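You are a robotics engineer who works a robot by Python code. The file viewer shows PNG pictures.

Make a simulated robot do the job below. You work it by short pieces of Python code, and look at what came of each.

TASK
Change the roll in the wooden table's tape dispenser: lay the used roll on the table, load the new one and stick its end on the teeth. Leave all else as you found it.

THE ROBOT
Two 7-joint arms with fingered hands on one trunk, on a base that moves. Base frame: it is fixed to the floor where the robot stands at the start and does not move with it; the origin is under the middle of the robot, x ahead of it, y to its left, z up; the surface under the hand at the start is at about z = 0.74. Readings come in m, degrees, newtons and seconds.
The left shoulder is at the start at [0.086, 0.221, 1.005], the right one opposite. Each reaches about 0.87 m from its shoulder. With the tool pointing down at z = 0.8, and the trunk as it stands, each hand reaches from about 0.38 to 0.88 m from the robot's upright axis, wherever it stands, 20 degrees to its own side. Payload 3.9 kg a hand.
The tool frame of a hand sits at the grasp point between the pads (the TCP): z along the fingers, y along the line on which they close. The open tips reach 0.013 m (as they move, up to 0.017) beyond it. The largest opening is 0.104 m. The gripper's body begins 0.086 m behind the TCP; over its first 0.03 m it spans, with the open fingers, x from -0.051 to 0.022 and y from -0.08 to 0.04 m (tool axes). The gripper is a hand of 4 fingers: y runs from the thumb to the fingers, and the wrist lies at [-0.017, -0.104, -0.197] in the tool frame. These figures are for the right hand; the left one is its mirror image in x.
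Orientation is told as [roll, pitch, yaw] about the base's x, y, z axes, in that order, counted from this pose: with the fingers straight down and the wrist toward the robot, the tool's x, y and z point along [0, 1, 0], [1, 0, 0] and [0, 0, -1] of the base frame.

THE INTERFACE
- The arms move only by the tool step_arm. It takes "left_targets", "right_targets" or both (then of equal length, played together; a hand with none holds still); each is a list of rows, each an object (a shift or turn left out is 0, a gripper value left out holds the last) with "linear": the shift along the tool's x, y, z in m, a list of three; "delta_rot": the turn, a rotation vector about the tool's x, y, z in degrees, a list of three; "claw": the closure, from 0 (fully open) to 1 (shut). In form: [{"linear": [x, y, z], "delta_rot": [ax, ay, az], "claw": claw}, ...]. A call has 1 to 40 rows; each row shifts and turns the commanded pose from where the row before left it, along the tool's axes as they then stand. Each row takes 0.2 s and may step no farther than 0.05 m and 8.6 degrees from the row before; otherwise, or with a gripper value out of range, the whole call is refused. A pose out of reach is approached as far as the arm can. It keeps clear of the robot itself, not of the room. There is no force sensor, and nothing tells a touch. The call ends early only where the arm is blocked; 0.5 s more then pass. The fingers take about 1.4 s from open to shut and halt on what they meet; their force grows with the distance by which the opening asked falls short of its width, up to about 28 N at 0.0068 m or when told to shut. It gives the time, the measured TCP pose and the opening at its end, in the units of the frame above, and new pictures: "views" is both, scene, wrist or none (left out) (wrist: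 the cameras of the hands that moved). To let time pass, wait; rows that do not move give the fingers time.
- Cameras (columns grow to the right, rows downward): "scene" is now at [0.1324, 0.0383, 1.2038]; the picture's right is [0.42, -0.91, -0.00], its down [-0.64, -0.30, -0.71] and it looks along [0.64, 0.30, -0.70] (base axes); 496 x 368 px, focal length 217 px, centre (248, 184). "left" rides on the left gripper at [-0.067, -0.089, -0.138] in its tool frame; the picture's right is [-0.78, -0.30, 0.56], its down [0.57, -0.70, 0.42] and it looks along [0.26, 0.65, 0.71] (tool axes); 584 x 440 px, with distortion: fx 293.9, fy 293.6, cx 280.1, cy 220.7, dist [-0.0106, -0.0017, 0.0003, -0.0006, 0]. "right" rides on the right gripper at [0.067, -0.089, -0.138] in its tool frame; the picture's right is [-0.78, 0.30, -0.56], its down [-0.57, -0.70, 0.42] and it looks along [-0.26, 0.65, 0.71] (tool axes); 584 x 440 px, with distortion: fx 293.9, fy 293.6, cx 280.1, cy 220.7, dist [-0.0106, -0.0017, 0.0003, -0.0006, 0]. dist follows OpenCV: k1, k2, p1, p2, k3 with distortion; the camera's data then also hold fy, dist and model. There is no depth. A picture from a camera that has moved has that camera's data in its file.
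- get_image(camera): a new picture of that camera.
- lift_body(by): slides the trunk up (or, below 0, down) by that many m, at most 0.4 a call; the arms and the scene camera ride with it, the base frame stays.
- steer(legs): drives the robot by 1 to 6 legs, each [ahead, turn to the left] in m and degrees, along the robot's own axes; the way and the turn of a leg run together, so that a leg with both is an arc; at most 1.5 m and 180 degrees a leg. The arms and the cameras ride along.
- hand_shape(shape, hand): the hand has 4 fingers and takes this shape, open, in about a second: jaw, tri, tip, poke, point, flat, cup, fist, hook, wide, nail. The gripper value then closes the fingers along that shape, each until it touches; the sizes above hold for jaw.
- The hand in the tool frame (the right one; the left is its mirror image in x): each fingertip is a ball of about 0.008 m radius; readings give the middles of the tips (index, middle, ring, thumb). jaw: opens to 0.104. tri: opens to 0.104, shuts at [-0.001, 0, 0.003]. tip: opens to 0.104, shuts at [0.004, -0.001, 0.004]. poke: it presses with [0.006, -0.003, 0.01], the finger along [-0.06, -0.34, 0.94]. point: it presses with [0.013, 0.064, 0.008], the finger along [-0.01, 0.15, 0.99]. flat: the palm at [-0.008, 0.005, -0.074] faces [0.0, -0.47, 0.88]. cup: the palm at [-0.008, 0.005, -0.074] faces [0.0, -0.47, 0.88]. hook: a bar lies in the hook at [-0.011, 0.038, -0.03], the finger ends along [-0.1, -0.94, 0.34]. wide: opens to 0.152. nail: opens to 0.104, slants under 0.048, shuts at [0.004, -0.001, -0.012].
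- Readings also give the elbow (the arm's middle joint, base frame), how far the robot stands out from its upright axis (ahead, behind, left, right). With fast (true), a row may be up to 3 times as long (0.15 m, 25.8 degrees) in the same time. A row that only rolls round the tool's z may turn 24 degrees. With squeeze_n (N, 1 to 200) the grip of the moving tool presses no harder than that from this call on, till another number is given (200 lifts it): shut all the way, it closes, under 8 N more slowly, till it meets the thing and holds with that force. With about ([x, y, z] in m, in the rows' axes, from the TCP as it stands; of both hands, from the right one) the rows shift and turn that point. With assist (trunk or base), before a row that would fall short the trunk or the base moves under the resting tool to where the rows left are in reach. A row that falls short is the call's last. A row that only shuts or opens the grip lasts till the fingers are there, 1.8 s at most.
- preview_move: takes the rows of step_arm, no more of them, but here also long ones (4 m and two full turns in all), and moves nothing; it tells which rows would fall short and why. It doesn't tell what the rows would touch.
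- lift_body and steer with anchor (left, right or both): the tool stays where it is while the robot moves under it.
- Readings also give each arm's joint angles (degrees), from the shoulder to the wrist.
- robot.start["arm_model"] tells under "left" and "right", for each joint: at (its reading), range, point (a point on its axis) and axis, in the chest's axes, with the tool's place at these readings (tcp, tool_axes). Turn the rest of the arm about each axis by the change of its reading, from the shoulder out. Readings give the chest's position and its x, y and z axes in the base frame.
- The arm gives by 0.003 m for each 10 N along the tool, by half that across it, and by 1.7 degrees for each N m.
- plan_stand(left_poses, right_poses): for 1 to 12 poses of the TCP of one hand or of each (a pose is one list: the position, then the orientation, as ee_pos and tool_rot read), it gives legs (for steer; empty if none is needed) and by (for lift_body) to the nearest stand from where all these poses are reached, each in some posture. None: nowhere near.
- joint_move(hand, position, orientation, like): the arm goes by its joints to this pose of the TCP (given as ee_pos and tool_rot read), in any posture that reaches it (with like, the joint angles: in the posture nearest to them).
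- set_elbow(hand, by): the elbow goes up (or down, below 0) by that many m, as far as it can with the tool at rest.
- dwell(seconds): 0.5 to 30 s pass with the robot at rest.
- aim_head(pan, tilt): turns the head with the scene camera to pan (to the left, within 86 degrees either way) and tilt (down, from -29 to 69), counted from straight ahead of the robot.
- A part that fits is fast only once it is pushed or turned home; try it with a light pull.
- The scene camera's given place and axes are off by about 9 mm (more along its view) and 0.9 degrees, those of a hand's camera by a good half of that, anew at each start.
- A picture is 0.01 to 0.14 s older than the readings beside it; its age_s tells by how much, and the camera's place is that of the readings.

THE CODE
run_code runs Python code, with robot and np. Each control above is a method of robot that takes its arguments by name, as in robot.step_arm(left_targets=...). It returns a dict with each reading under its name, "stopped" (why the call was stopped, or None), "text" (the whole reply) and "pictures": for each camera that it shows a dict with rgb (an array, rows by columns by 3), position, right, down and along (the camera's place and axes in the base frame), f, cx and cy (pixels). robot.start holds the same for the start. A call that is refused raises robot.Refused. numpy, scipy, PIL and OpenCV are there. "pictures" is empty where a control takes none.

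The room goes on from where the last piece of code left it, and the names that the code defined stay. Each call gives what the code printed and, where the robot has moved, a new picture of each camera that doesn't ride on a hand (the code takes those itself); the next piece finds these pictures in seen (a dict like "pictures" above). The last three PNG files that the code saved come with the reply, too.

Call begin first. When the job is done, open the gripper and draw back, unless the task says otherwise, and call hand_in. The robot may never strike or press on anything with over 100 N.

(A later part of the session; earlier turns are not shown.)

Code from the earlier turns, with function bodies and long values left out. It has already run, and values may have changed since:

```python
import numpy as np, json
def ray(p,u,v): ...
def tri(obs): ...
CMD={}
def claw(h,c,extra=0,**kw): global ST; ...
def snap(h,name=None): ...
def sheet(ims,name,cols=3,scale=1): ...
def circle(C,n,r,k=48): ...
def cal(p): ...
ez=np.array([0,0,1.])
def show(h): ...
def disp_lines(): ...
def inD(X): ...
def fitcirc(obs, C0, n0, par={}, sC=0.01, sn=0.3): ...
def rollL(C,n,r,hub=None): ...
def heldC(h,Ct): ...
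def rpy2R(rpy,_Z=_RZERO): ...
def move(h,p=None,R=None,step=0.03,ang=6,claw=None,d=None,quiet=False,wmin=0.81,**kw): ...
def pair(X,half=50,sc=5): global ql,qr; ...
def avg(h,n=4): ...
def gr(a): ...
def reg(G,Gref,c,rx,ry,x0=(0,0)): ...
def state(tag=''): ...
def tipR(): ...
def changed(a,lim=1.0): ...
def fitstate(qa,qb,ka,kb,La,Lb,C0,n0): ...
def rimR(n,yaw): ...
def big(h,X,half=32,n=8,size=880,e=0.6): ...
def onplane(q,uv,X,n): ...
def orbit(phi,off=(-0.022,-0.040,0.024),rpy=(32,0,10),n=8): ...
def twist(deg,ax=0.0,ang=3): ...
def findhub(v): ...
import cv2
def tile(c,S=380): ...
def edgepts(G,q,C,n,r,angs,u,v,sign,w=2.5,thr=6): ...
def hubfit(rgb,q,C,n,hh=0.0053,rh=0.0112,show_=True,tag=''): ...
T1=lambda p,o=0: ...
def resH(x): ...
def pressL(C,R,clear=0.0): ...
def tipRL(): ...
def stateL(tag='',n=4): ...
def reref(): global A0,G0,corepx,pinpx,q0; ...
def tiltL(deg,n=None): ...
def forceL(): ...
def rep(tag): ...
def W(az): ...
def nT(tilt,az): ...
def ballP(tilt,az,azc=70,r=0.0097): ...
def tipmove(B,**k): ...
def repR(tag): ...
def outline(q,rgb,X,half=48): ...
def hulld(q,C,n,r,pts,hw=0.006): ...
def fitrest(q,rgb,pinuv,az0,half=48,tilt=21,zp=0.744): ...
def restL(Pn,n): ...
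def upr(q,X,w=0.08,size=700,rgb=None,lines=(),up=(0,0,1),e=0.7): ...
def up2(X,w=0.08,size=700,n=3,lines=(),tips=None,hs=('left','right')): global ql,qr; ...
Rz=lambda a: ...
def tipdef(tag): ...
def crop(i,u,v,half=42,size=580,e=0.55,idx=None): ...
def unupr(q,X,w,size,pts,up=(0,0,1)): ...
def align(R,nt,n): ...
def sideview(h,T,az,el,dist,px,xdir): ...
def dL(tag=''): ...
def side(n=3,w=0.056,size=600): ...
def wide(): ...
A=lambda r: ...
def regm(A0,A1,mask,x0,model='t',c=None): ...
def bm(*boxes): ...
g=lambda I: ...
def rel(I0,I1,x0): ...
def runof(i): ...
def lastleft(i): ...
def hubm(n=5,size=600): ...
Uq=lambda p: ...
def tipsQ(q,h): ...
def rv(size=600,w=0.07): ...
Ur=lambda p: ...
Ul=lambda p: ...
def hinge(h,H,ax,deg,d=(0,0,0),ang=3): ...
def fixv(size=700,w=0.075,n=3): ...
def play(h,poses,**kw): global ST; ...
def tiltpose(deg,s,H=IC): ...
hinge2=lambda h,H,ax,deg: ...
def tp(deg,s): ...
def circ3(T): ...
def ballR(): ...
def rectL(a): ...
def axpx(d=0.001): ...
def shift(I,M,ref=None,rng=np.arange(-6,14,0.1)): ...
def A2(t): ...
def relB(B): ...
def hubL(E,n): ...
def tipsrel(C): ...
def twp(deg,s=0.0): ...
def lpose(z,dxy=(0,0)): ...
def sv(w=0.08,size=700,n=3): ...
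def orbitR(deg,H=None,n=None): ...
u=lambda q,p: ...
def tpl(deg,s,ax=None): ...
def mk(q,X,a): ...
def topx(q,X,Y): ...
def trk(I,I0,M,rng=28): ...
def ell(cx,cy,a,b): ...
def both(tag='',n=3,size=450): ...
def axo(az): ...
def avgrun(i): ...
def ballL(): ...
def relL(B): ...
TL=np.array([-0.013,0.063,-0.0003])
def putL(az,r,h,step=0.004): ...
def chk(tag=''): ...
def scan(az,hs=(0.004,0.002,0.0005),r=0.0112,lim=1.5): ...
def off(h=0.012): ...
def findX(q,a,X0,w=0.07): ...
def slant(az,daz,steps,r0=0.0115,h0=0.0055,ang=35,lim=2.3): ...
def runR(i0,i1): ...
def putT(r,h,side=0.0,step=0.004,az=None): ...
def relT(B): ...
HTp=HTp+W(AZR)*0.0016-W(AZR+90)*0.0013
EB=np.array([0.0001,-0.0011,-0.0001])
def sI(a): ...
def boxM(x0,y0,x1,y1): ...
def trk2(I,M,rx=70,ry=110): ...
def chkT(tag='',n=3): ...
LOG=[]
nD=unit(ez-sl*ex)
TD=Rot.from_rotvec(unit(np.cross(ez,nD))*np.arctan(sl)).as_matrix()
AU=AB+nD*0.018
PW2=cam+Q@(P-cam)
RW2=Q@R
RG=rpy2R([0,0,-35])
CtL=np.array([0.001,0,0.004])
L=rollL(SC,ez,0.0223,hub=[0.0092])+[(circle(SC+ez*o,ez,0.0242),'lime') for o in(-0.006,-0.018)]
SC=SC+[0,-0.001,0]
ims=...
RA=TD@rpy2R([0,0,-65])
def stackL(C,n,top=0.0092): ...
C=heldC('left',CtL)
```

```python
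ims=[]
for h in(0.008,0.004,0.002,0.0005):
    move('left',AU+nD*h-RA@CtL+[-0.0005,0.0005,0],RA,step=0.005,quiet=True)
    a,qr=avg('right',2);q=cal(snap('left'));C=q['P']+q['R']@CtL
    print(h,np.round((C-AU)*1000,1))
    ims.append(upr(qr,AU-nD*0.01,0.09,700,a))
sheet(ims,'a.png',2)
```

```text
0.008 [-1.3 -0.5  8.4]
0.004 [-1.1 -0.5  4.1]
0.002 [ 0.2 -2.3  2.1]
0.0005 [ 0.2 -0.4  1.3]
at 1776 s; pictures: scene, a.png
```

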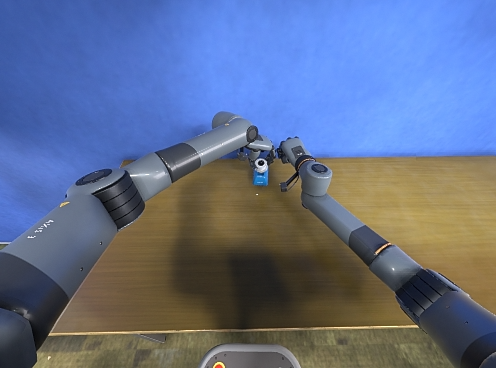

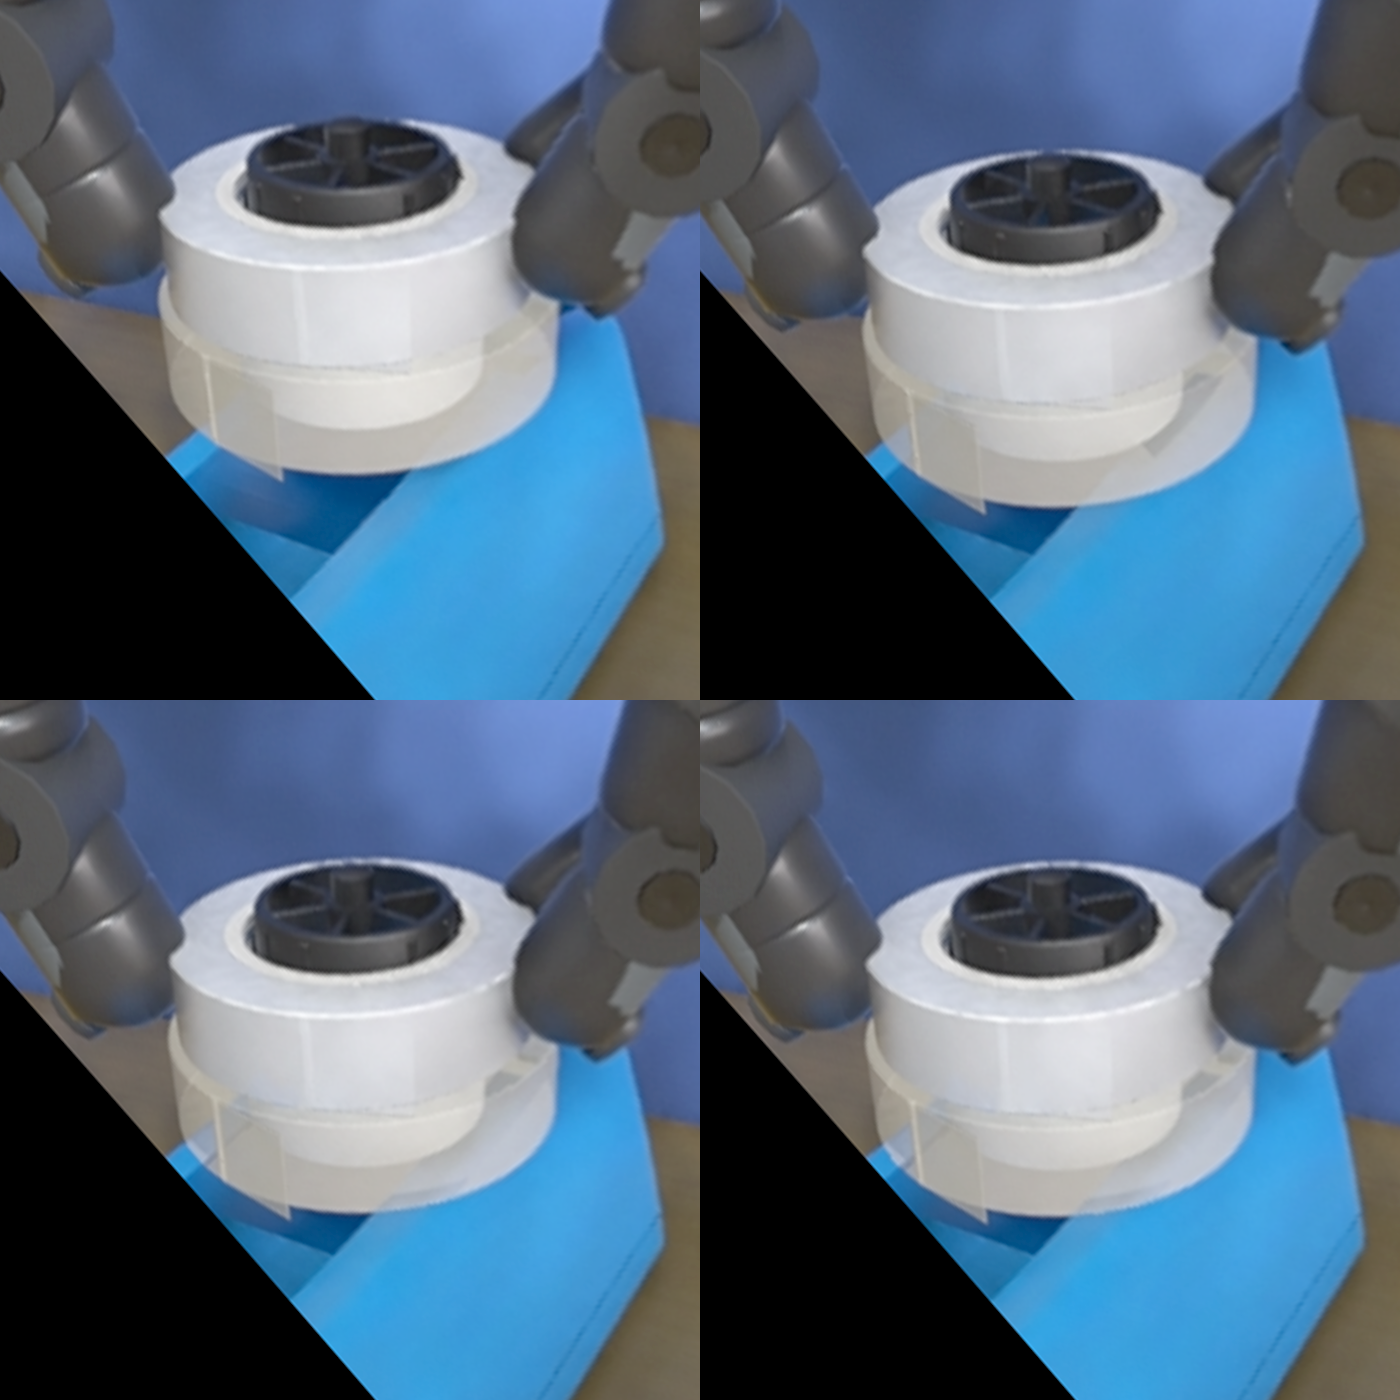

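```python
move('left',d=nD*0.0007,quiet=True)
ims=[]
claw('left',0.58,squeeze_n=10);a,qr=avg('right',2);ims.append(upr(qr,AU-nD*0.01,0.09,700,a))
claw('left',0.50);claw('left',0.40);a,qr=avg('right',2);ims.append(upr(qr,AU-nD*0.01,0.09,700,a))
sheet(ims,'a.png',2)
```

```text
left gap 0.0432 tips [[-0.009, 0.029, 0.0042], [0.0109, 0.0303, 0.0044], [0.03, -0.0056, -0.0591], [-0.0007, -0.0315, 0.0027]] None
left gap 0.0512 tips [[-0.0101, 0.0347, 0.0045], [0.0113, 0.0344, 0.0039], [0.0299, -0.0067, -0.0545], [0.0001, -0.0328, 0.0025]] None
left gap 0.0622 tips [[-0.0096, 0.0382, 0.0039], [0.0113, 0.0395, 0.0029], [0.0299, -0.0067, -0.0545], [0.0004, -0.0401, 0.0027]] None
at 1780 s; pictures: scene, a.png
```

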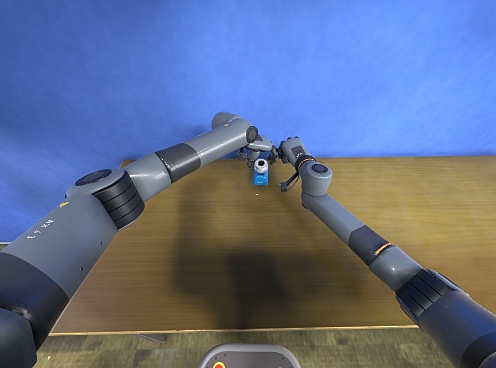

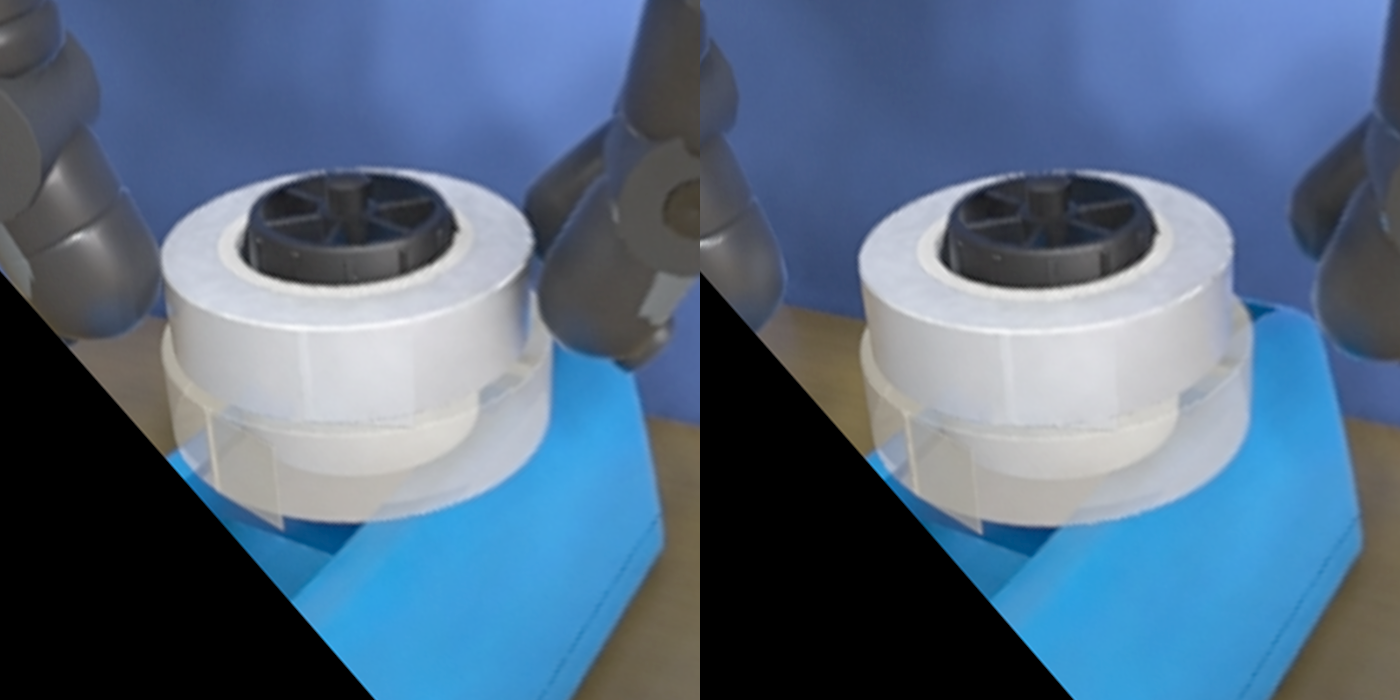

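```python
move('left',d=nD*0.012,step=0.006,quiet=True)
b1,q1=avg('left',5)
move('left',d=nD*0.025,step=0.012,quiet=True)
b2,q2=avg('left',5);a,qr=avg('right',6)
XA=AU+nD*0.006
sheet([upr(q1,XA,0.06,800,b1,e=0.5),upr(q2,XA,0.06,800,b2,e=0.5),upr(qr,XA,0.06,800,a,e=0.5),upr(qr,XA,0.06,800,a,stackL(AU,nD),e=0.5)],'a.png',2)
```

```text
at 1782 s; pictures: scene, a.png
```

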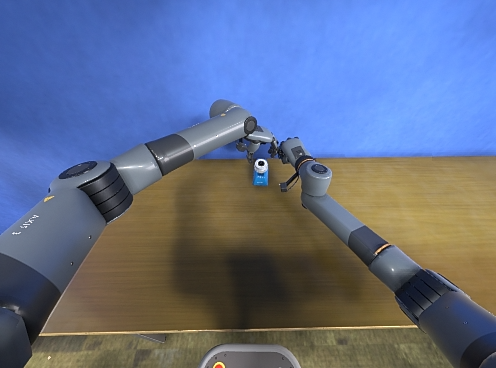

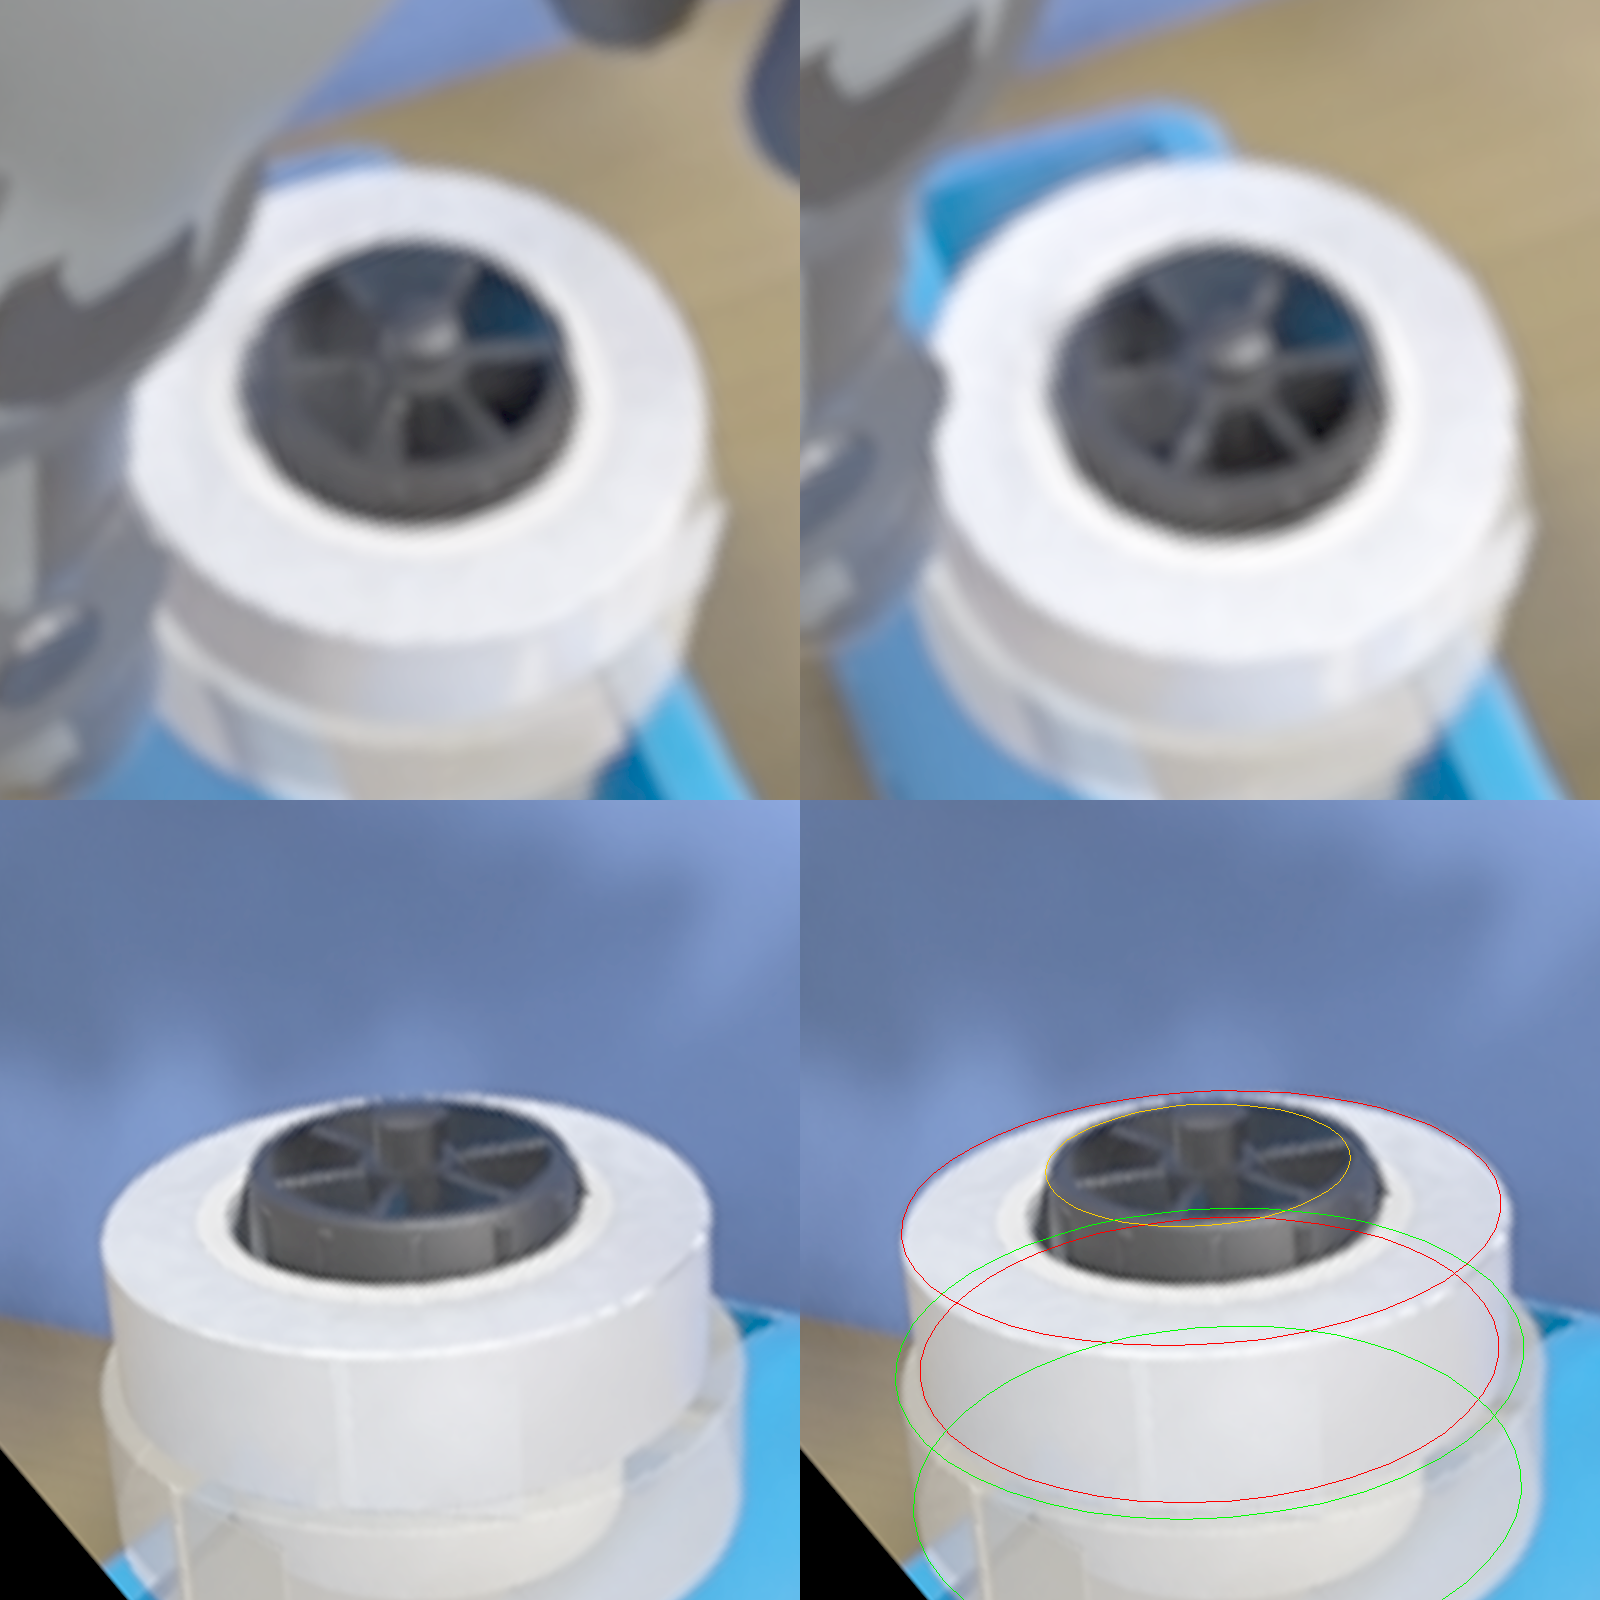

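```python
def ob(q,X,w,size,px): 
    uv=unupr(q,X,w,size,[px])[0];return (q,uv[0],uv[1])
def onplane(o,C,n):
    p,d=ray(*o);return p+d*((C-p)@n)/(d@n)
o1=ob(q1,XA,0.06,800,(428,335));o2=ob(q2,XA,0.06,800,(440,348));o3=ob(qr,XA,0.06,800,(412,322))
PT,r=tri([o1,o2,o3]);print(PT,r,np.round((PT-AU)*1000,1),(PT-AU)@nD)
for o in(o1,o2,o3): print(np.round((onplane(o,AU+nD*0.0134,nD)-AU-nD*0.0134)*1000,1))
# used roll top circle from the right view and left view
pts=[(101,445),(130,500),(200,535),(300,556),(400,556),(500,543),(600,510),(680,465),(712,415),(690,355),(620,315),(520,297),(300,312),(200,345),(130,390)]
obs=[(qr,unupr(qr,XA,0.06,800,pts),0.006,0.0223)]
ptl=[(370,165),(480,165),(600,210),(690,320),(712,430),(670,550),(570,630),(440,660),(300,638),(190,570),(135,450)]
obs+=[(q2,unupr(q2,XA,0.06,800,ptl),0.006,0.0223)]
CU,nU,_=fitcirc(obs,AU,nD);print(np.round((CU-AU)*1000,1),np.degrees(np.arccos(nU@nD)))
N=onplane(ob(qr,XA,0.06,800,(586,392)),CU+nU*0.006,nU)-CU;print('notch az',np.degrees(np.arctan2(N[1],N[0])),np.linalg.norm(N-nU*(N@nU)))
print('cam az',np.degrees(np.arctan2(*(qr['position']-CU)[[1,0]])))
```

```text
[ 0.8382 -0.0404  0.8187] [0.0006, 0.0005, 0.0003] [-2.2 -1.9 13. ] 0.013129682231589978
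[-0.4 -1.8 -0. ]
[-1.3 -2.3 -0.1]
[-1.9 -2.4 -0.2]
C [ 0.8396 -0.0397  0.8058] n [-0.1258  0.0285  0.9916] {} rms px 0.64 sd mm [0.3 0.1 0.1] deg [0.3 0.2]
[-0.8 -1.2  0. ] 1.7033619261995052
notch az -66.19138007597067 0.013261196279423007
cam az -153.7596835984903
at 1782 s; pictures: none, as the robot has not moved
```

```python
print('EB',EB,'HTp',HTp)
AZR=-59
TU=align(np.eye(3),ez,nU)
HTp=CU+nU*0.0092+TU@W(AZR)*0.0006
uR=TU@W(AZR);uS=TU@W(AZR+90)
RPT=TU@rpy2R([0,29,AZR])
move('left',d=nD*0.03,quiet=True)
ST=robot.hand_shape(shape='point',hand='left')
EB=np.zeros(3)
def putT(r,h,side=0.0,step=0.004):
    move('left',HTp+uR*r+uS*side+nU*h-RPT@TL-EB,RPT,step=step,quiet=True)
def relT(B): d=B-HTp;return np.round(np.array([d@uR,d@uS,d@nU])*1000,1)
putT(0.007,0.05,step=0.02);putT(0.007,0.018,step=0.01);show('left')
Bs=np.mean([ballL() for _ in range(4)],0);print(relT(Bs))
a,QS=avg('right',5);XS=HTp.copy();b,ql=avg('left',3)
L=[(circle(HTp,nU,0.0114),'orange'),([HTp+uR*0.0114,HTp+uR*0.0114+nU*0.02],'red'),([HTp,HTp+uR*0.022],'red')]
sheet([upr(QS,XS,0.06,800,a,L+[(circle(Bs,Bs-QS['position'],0.0074),'yellow')],e=0.55),upr(ql,XS,0.06,800,b,L,e=0.55)],'a.png',2)
```

```text
EB [ 0.0001 -0.0011 -0.0001] HTp [ 0.6232 -0.1504  0.773 ]
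left pos [0.8215 0.0084 0.8605] rpy [  5.9  23.8 -56.4] gap 0.0958 err mm [ 2.3 -1.   0.8] deg 0.08 q [79.6, 15.8, -69.5, 46.7, 78.0, -71.3, -13.8] elbow [0.5027, 0.1965, 1.1137] chest z 1.1476 
[ 8.3  1.  18.1]
at 1787 s; pictures: scene, a.png
```

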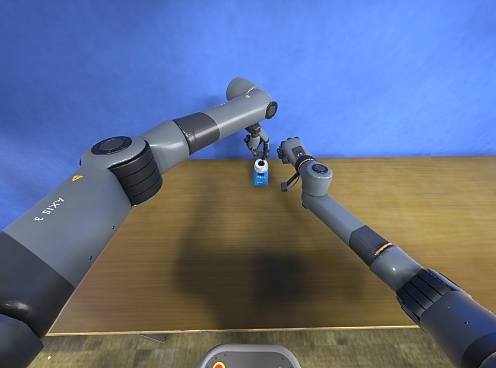

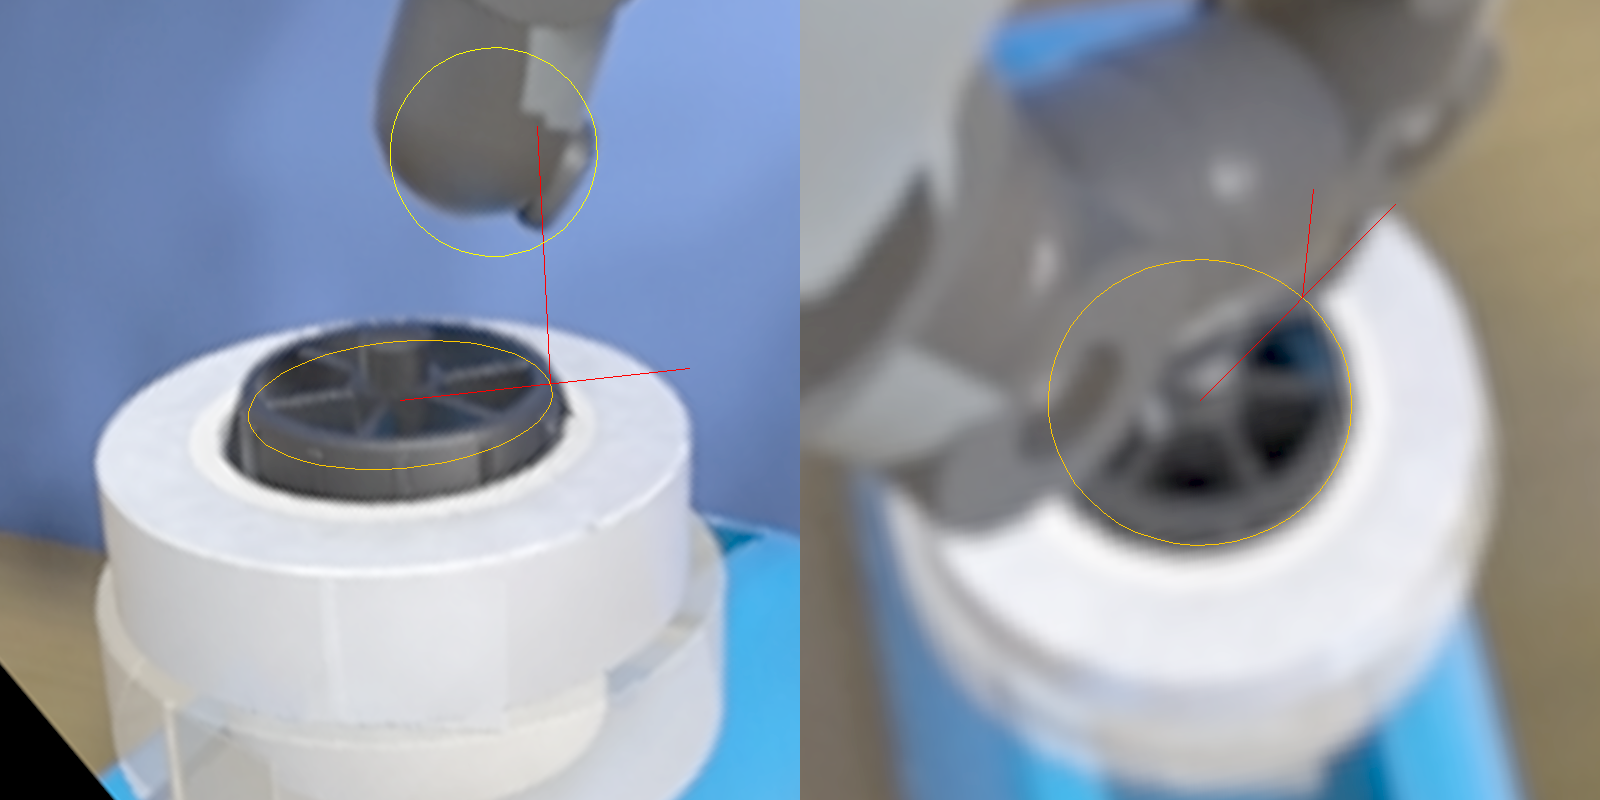

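```python
IS0=sI(a)
def pm(poly): 
    m=np.zeros((900,900),np.uint8);cv2.fillPoly(m,[(np.array(poly)*1.125).astype(np.int32)],1);return m.astype(bool)
MSh=pm([(255,385),(340,360),(420,395),(480,420),(480,465),(380,475),(260,445)])
MSr=pm([(70,420),(150,420),(170,490),(300,540),(560,530),(700,440),(710,520),(560,590),(300,610),(70,560)])
EB=np.mean([ballL() for _ in range(6)],0)-(CMD['left'][0]+CMD['left'][1]@TL);print('EB',EB)
EB0=EB.copy();EB=np.zeros(3)
def chkT(tag='',n=3):
    a,_=avg('right',n);I=sI(a);LOG.append(upr(QS,XS,0.06,900,a,e=0.55)[150:750,150:800])
    h,c1=trk2(I,MSh);r,c2=trk2(I,MSr);B=np.mean([ballL() for _ in range(2)],0);Bc=CMD['left'][0]+CMD['left'][1]@TL;F=(B-Bc-EB0)@nU/0.00042
    print(tag,'cmd',relT(Bc),'ball',relT(B),'F~%.0f'%F,'| hub rel roll',np.round(h-r,2),'(%.2f)'%c1,'roll',np.round(r,2),'(%.2f)'%c2)
    return (h-r)[1]/0.92,F,r
LOG=[]
for h in(0.012,0.0095,0.008,0.0065):
    putT(0.007,h);chkT('h %.1f'%(h*1000))
sheet(LOG,'a.png',2)
```

```text
EB [ 0.0015 -0.0006  0.0003]
h 12.0 cmd [ 7. -0. 12.] ball [ 8.3  0.2 12.5] F~1 | hub rel roll [0. 0.] (0.99) roll [0.07 0.  ] (1.00)
h 9.5 cmd [7.  0.  9.5] ball [7.8 0.5 9.5] F~-0 | hub rel roll [-0.07  0.  ] (0.99) roll [0.13 0.07] (1.00)
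h 8.0 cmd [ 7. -0.  8.] ball [ 8.4 -0.6  8.7] F~2 | hub rel roll [0.07 0.  ] (0.98) roll [0.13 0.07] (1.00)
h 6.5 cmd [ 7.  -0.   6.5] ball [8.1 0.4 6.9] F~1 | hub rel roll [-0.2   0.07] (0.98) roll [-1.73  0.33] (0.99)
at 1789 s; pictures: scene, a.png
```

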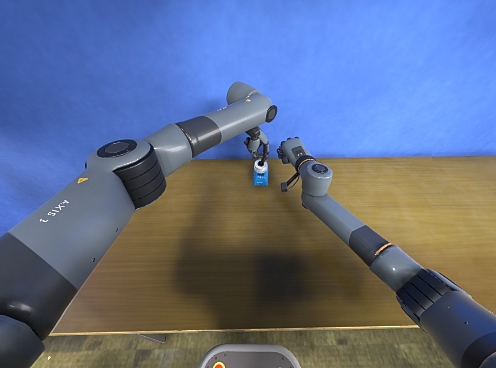

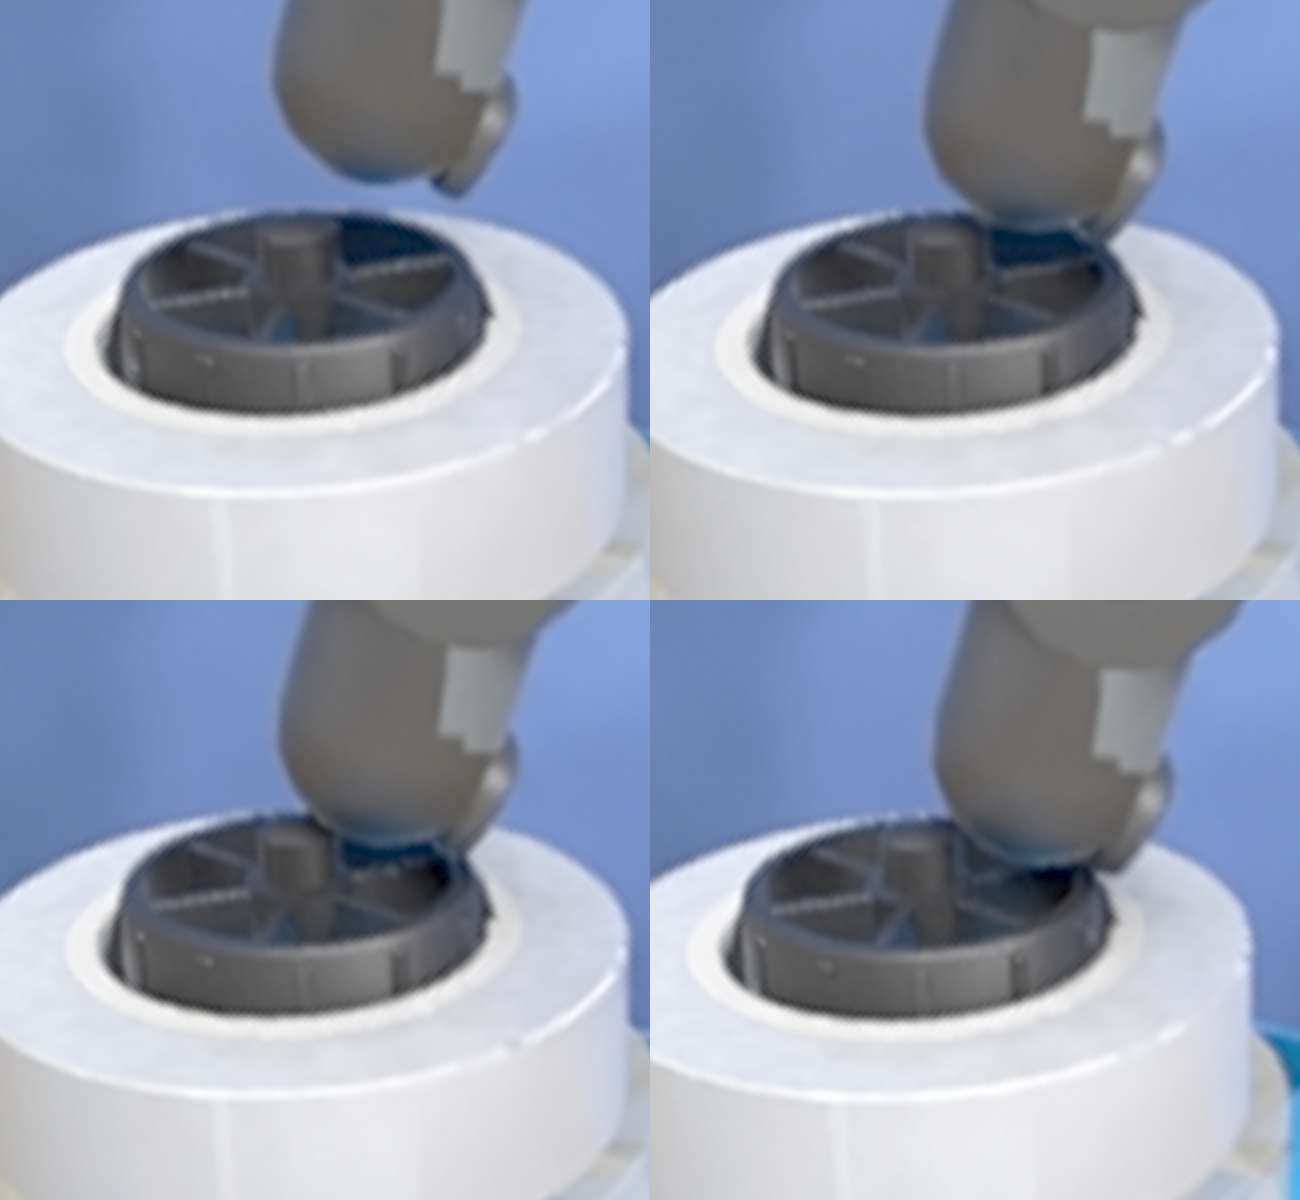

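```python
putT(0.007,0.012)
HTp=HTp-uR*0.0018
LOG=[]
for h in(0.012,0.0095,0.008):
    putT(0.0058,h,-0.002);chkT('h %.1f'%(h*1000))
sheet(LOG,'a.png',2)
```

```text
h 12.0 cmd [ 5.8 -2.  12. ] ball [ 6.7 -1.2 12.2] F~0 | hub rel roll [-0.13  0.07] (0.98) roll [-1.53  0.4 ] (0.99)
h 9.5 cmd [ 5.8 -2.   9.5] ball [ 7.2 -1.8  9.4] F~-0 | hub rel roll [-0.13  0.07] (0.98) roll [-1.73  0.27] (0.99)
h 8.0 cmd [ 5.8 -2.   8. ] ball [ 6.6 -1.8  8.3] F~1 | hub rel roll [-0.2   0.07] (0.98) roll [-1.67  0.4 ] (0.99)
at 1791 s; pictures: scene, a.png
```

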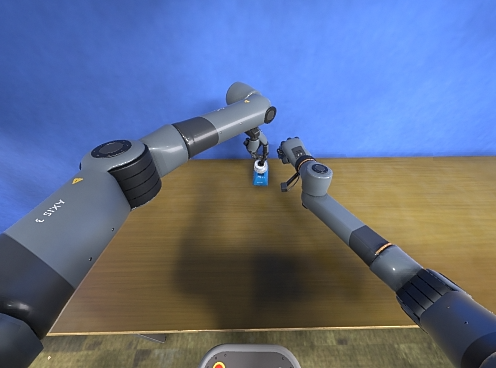

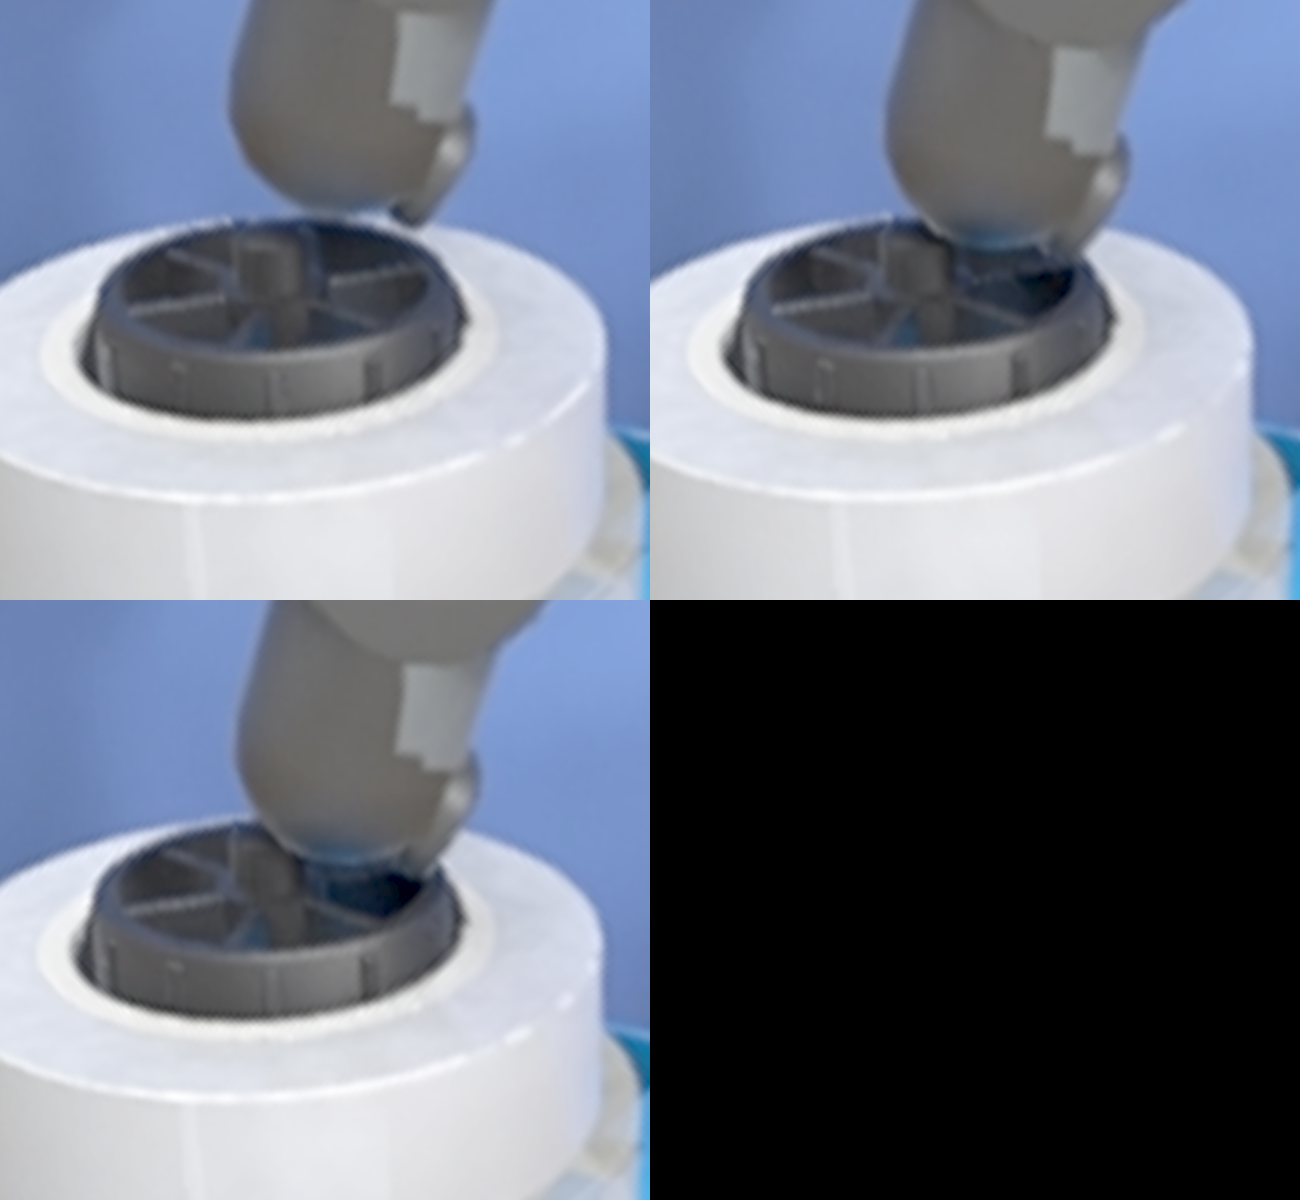

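```python
LOG=[]
for h in(0.0065,0.005,0.0035,0.002,0.0005,-0.001):
    putT(0.006,h,-0.002);s,F,r=chkT('h %.1f'%(h*1000))
    if F>20 or abs(r[0]+1.7)>1.5: break
sheet(LOG,'a.png',2)
```

```text
h 6.5 cmd [ 6.  -2.   6.5] ball [ 6.9 -2.2  6.8] F~1 | hub rel roll [-0.47  0.2 ] (0.98) roll [-3.8   0.07] (0.99)
at 1792 s; pictures: scene, a.png
```

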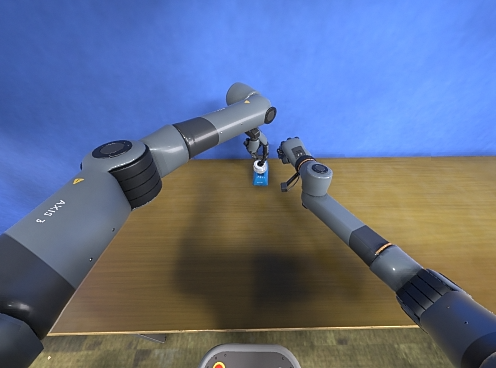

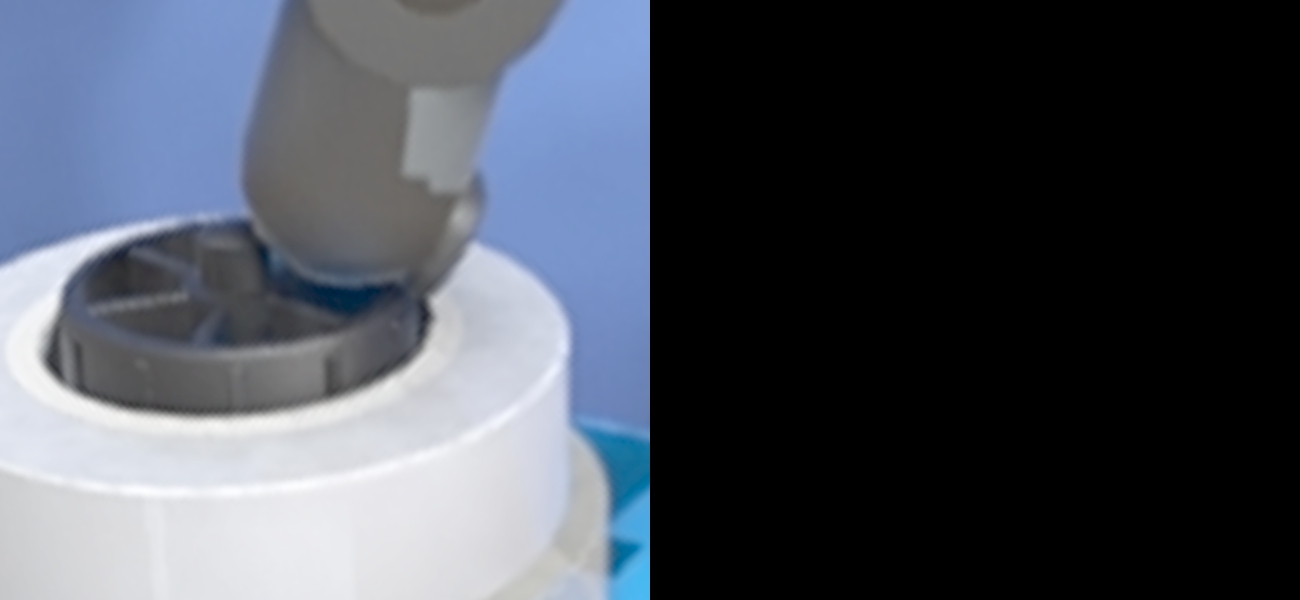

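```python
putT(0.0065,0.018,-0.002,step=0.006)
HTp=HTp-uR*0.0022-uS*0.002
NL=TL+rpy2R([0,29,0]).T@np.array([0.004,0,-0.0085])   # nail tip in the tool frame
RPT=TU@rpy2R([0,32,-10])
def putN(r,h,side=0.0,step=0.004):
    move('left',HTp+uR*r+uS*side+nU*h-RPT@NL-EB,RPT,step=step,quiet=True)
print(relT(CMD['left'][0]+CMD['left'][1]@NL))
move('left',d=nD*0.01,quiet=True)
putN(0.009,0.02,step=0.02);show('left')
putN(0.009,0.005,step=0.006);show('left')
EB0=np.mean([ballL() for _ in range(6)],0)-(CMD['left'][0]+CMD['left'][1]@TL);print('EB0',EB0)
LOG=[];chkT();b,ql=avg('left',3)
sheet([LOG[0],upr(ql,HTp,0.06,650,b,[(circle(HTp,nU,0.0114),'orange'),([HTp,HTp+uR*0.022],'red')],e=0.55)[25:625]],'a.png',2)
```

```text
[12.7 -0.   9.5]
left pos [ 0.7807 -0.0228  0.8701] rpy [ -0.5  24.5 -10.3] gap 0.0958 err mm [ 2.4 -1.9  1. ] deg 0.15 q [77.9, 22.6, -71.4, 64.9, 72.0, -77.0, 47.7] elbow [0.5057, 0.2319, 1.1103] chest z 1.146 
left pos [ 0.7824 -0.0229  0.8541] rpy [ -0.4  24.5 -10.5] gap 0.0958 err mm [ 2.2 -1.6 -0.1] deg 0.33 q [77.0, 21.4, -71.9, 63.0, 71.4, -75.7, 46.8] elbow [0.5045, 0.2278, 1.1056] chest z 1.1459 
EB0 [ 0.0009 -0.0014  0.0005]
 cmd [ 6.7 -2.7 13.7] ball [ 8.3 -2.6 14. ] F~-0 | hub rel roll [-0.33  0.33] (0.98) roll [-3.67  0.07] (0.99)
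at 1797 s; pictures: scene, a.png
```

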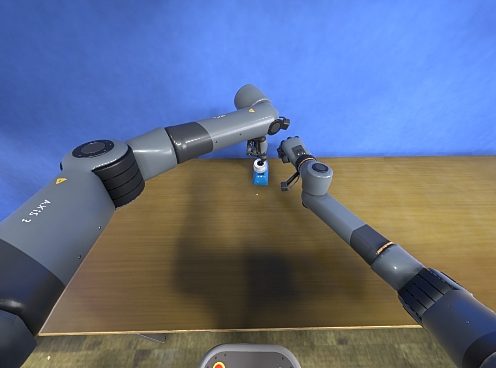

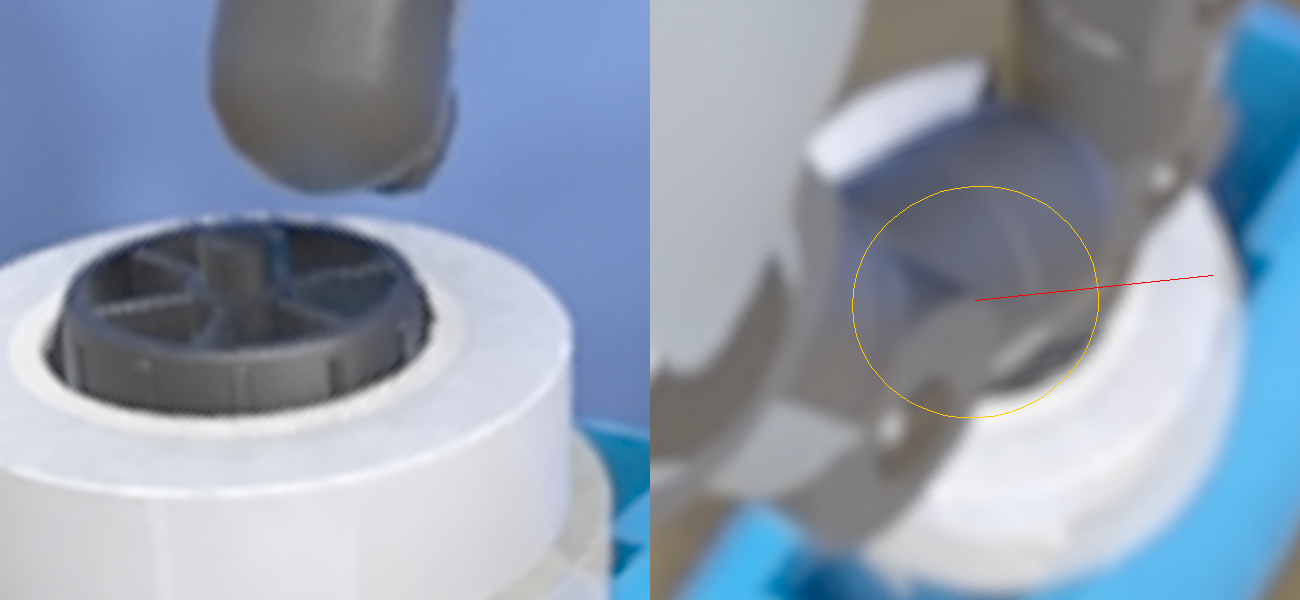

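```python
LOG=[]
for h in(0.002,0.0005,-0.001,-0.0025,-0.004,-0.0055):
    putN(0.0102,h,0.0005);s,F,r=chkT('h %.1f'%(h*1000))
    if F>20 or abs(r[0]+3.7)>1.2: break
sheet(LOG,'a.png',2)
```

```text
h 2.0 cmd [ 7.9 -2.2 10.7] ball [ 9.1 -2.4 10.2] F~-2 | hub rel roll [-0.33  0.27] (0.98) roll [-4.  0.] (0.99)
h 0.5 cmd [ 7.9 -2.2  9.2] ball [ 9.7 -2.   9.3] F~-1 | hub rel roll [-0.33  0.27] (0.98) roll [-3.87  0.07] (0.99)
h -1.0 cmd [ 7.9 -2.2  7.7] ball [ 9.8 -2.8  8.3] F~1 | hub rel roll [-0.4   0.27] (0.98) roll [-3.67  0.13] (0.99)
h -2.5 cmd [ 7.9 -2.2  6.2] ball [11.  -2.4  7.5] F~2 | hub rel roll [-0.33  0.27] (0.98) roll [-3.73  0.2 ] (0.99)
h -4.0 cmd [ 7.9 -2.2  4.7] ball [11.6 -1.9  6.3] F~3 | hub rel roll [-0.33  0.53] (0.98) roll [-3.6   0.33] (0.99)
h -5.5 cmd [ 7.9 -2.2  3.2] ball [10.  -2.3  4.9] F~3 | hub rel roll [-0.2  1.4] (0.98) roll [-3.4   0.53] (0.99)
at 1800 s; pictures: scene, a.png
```

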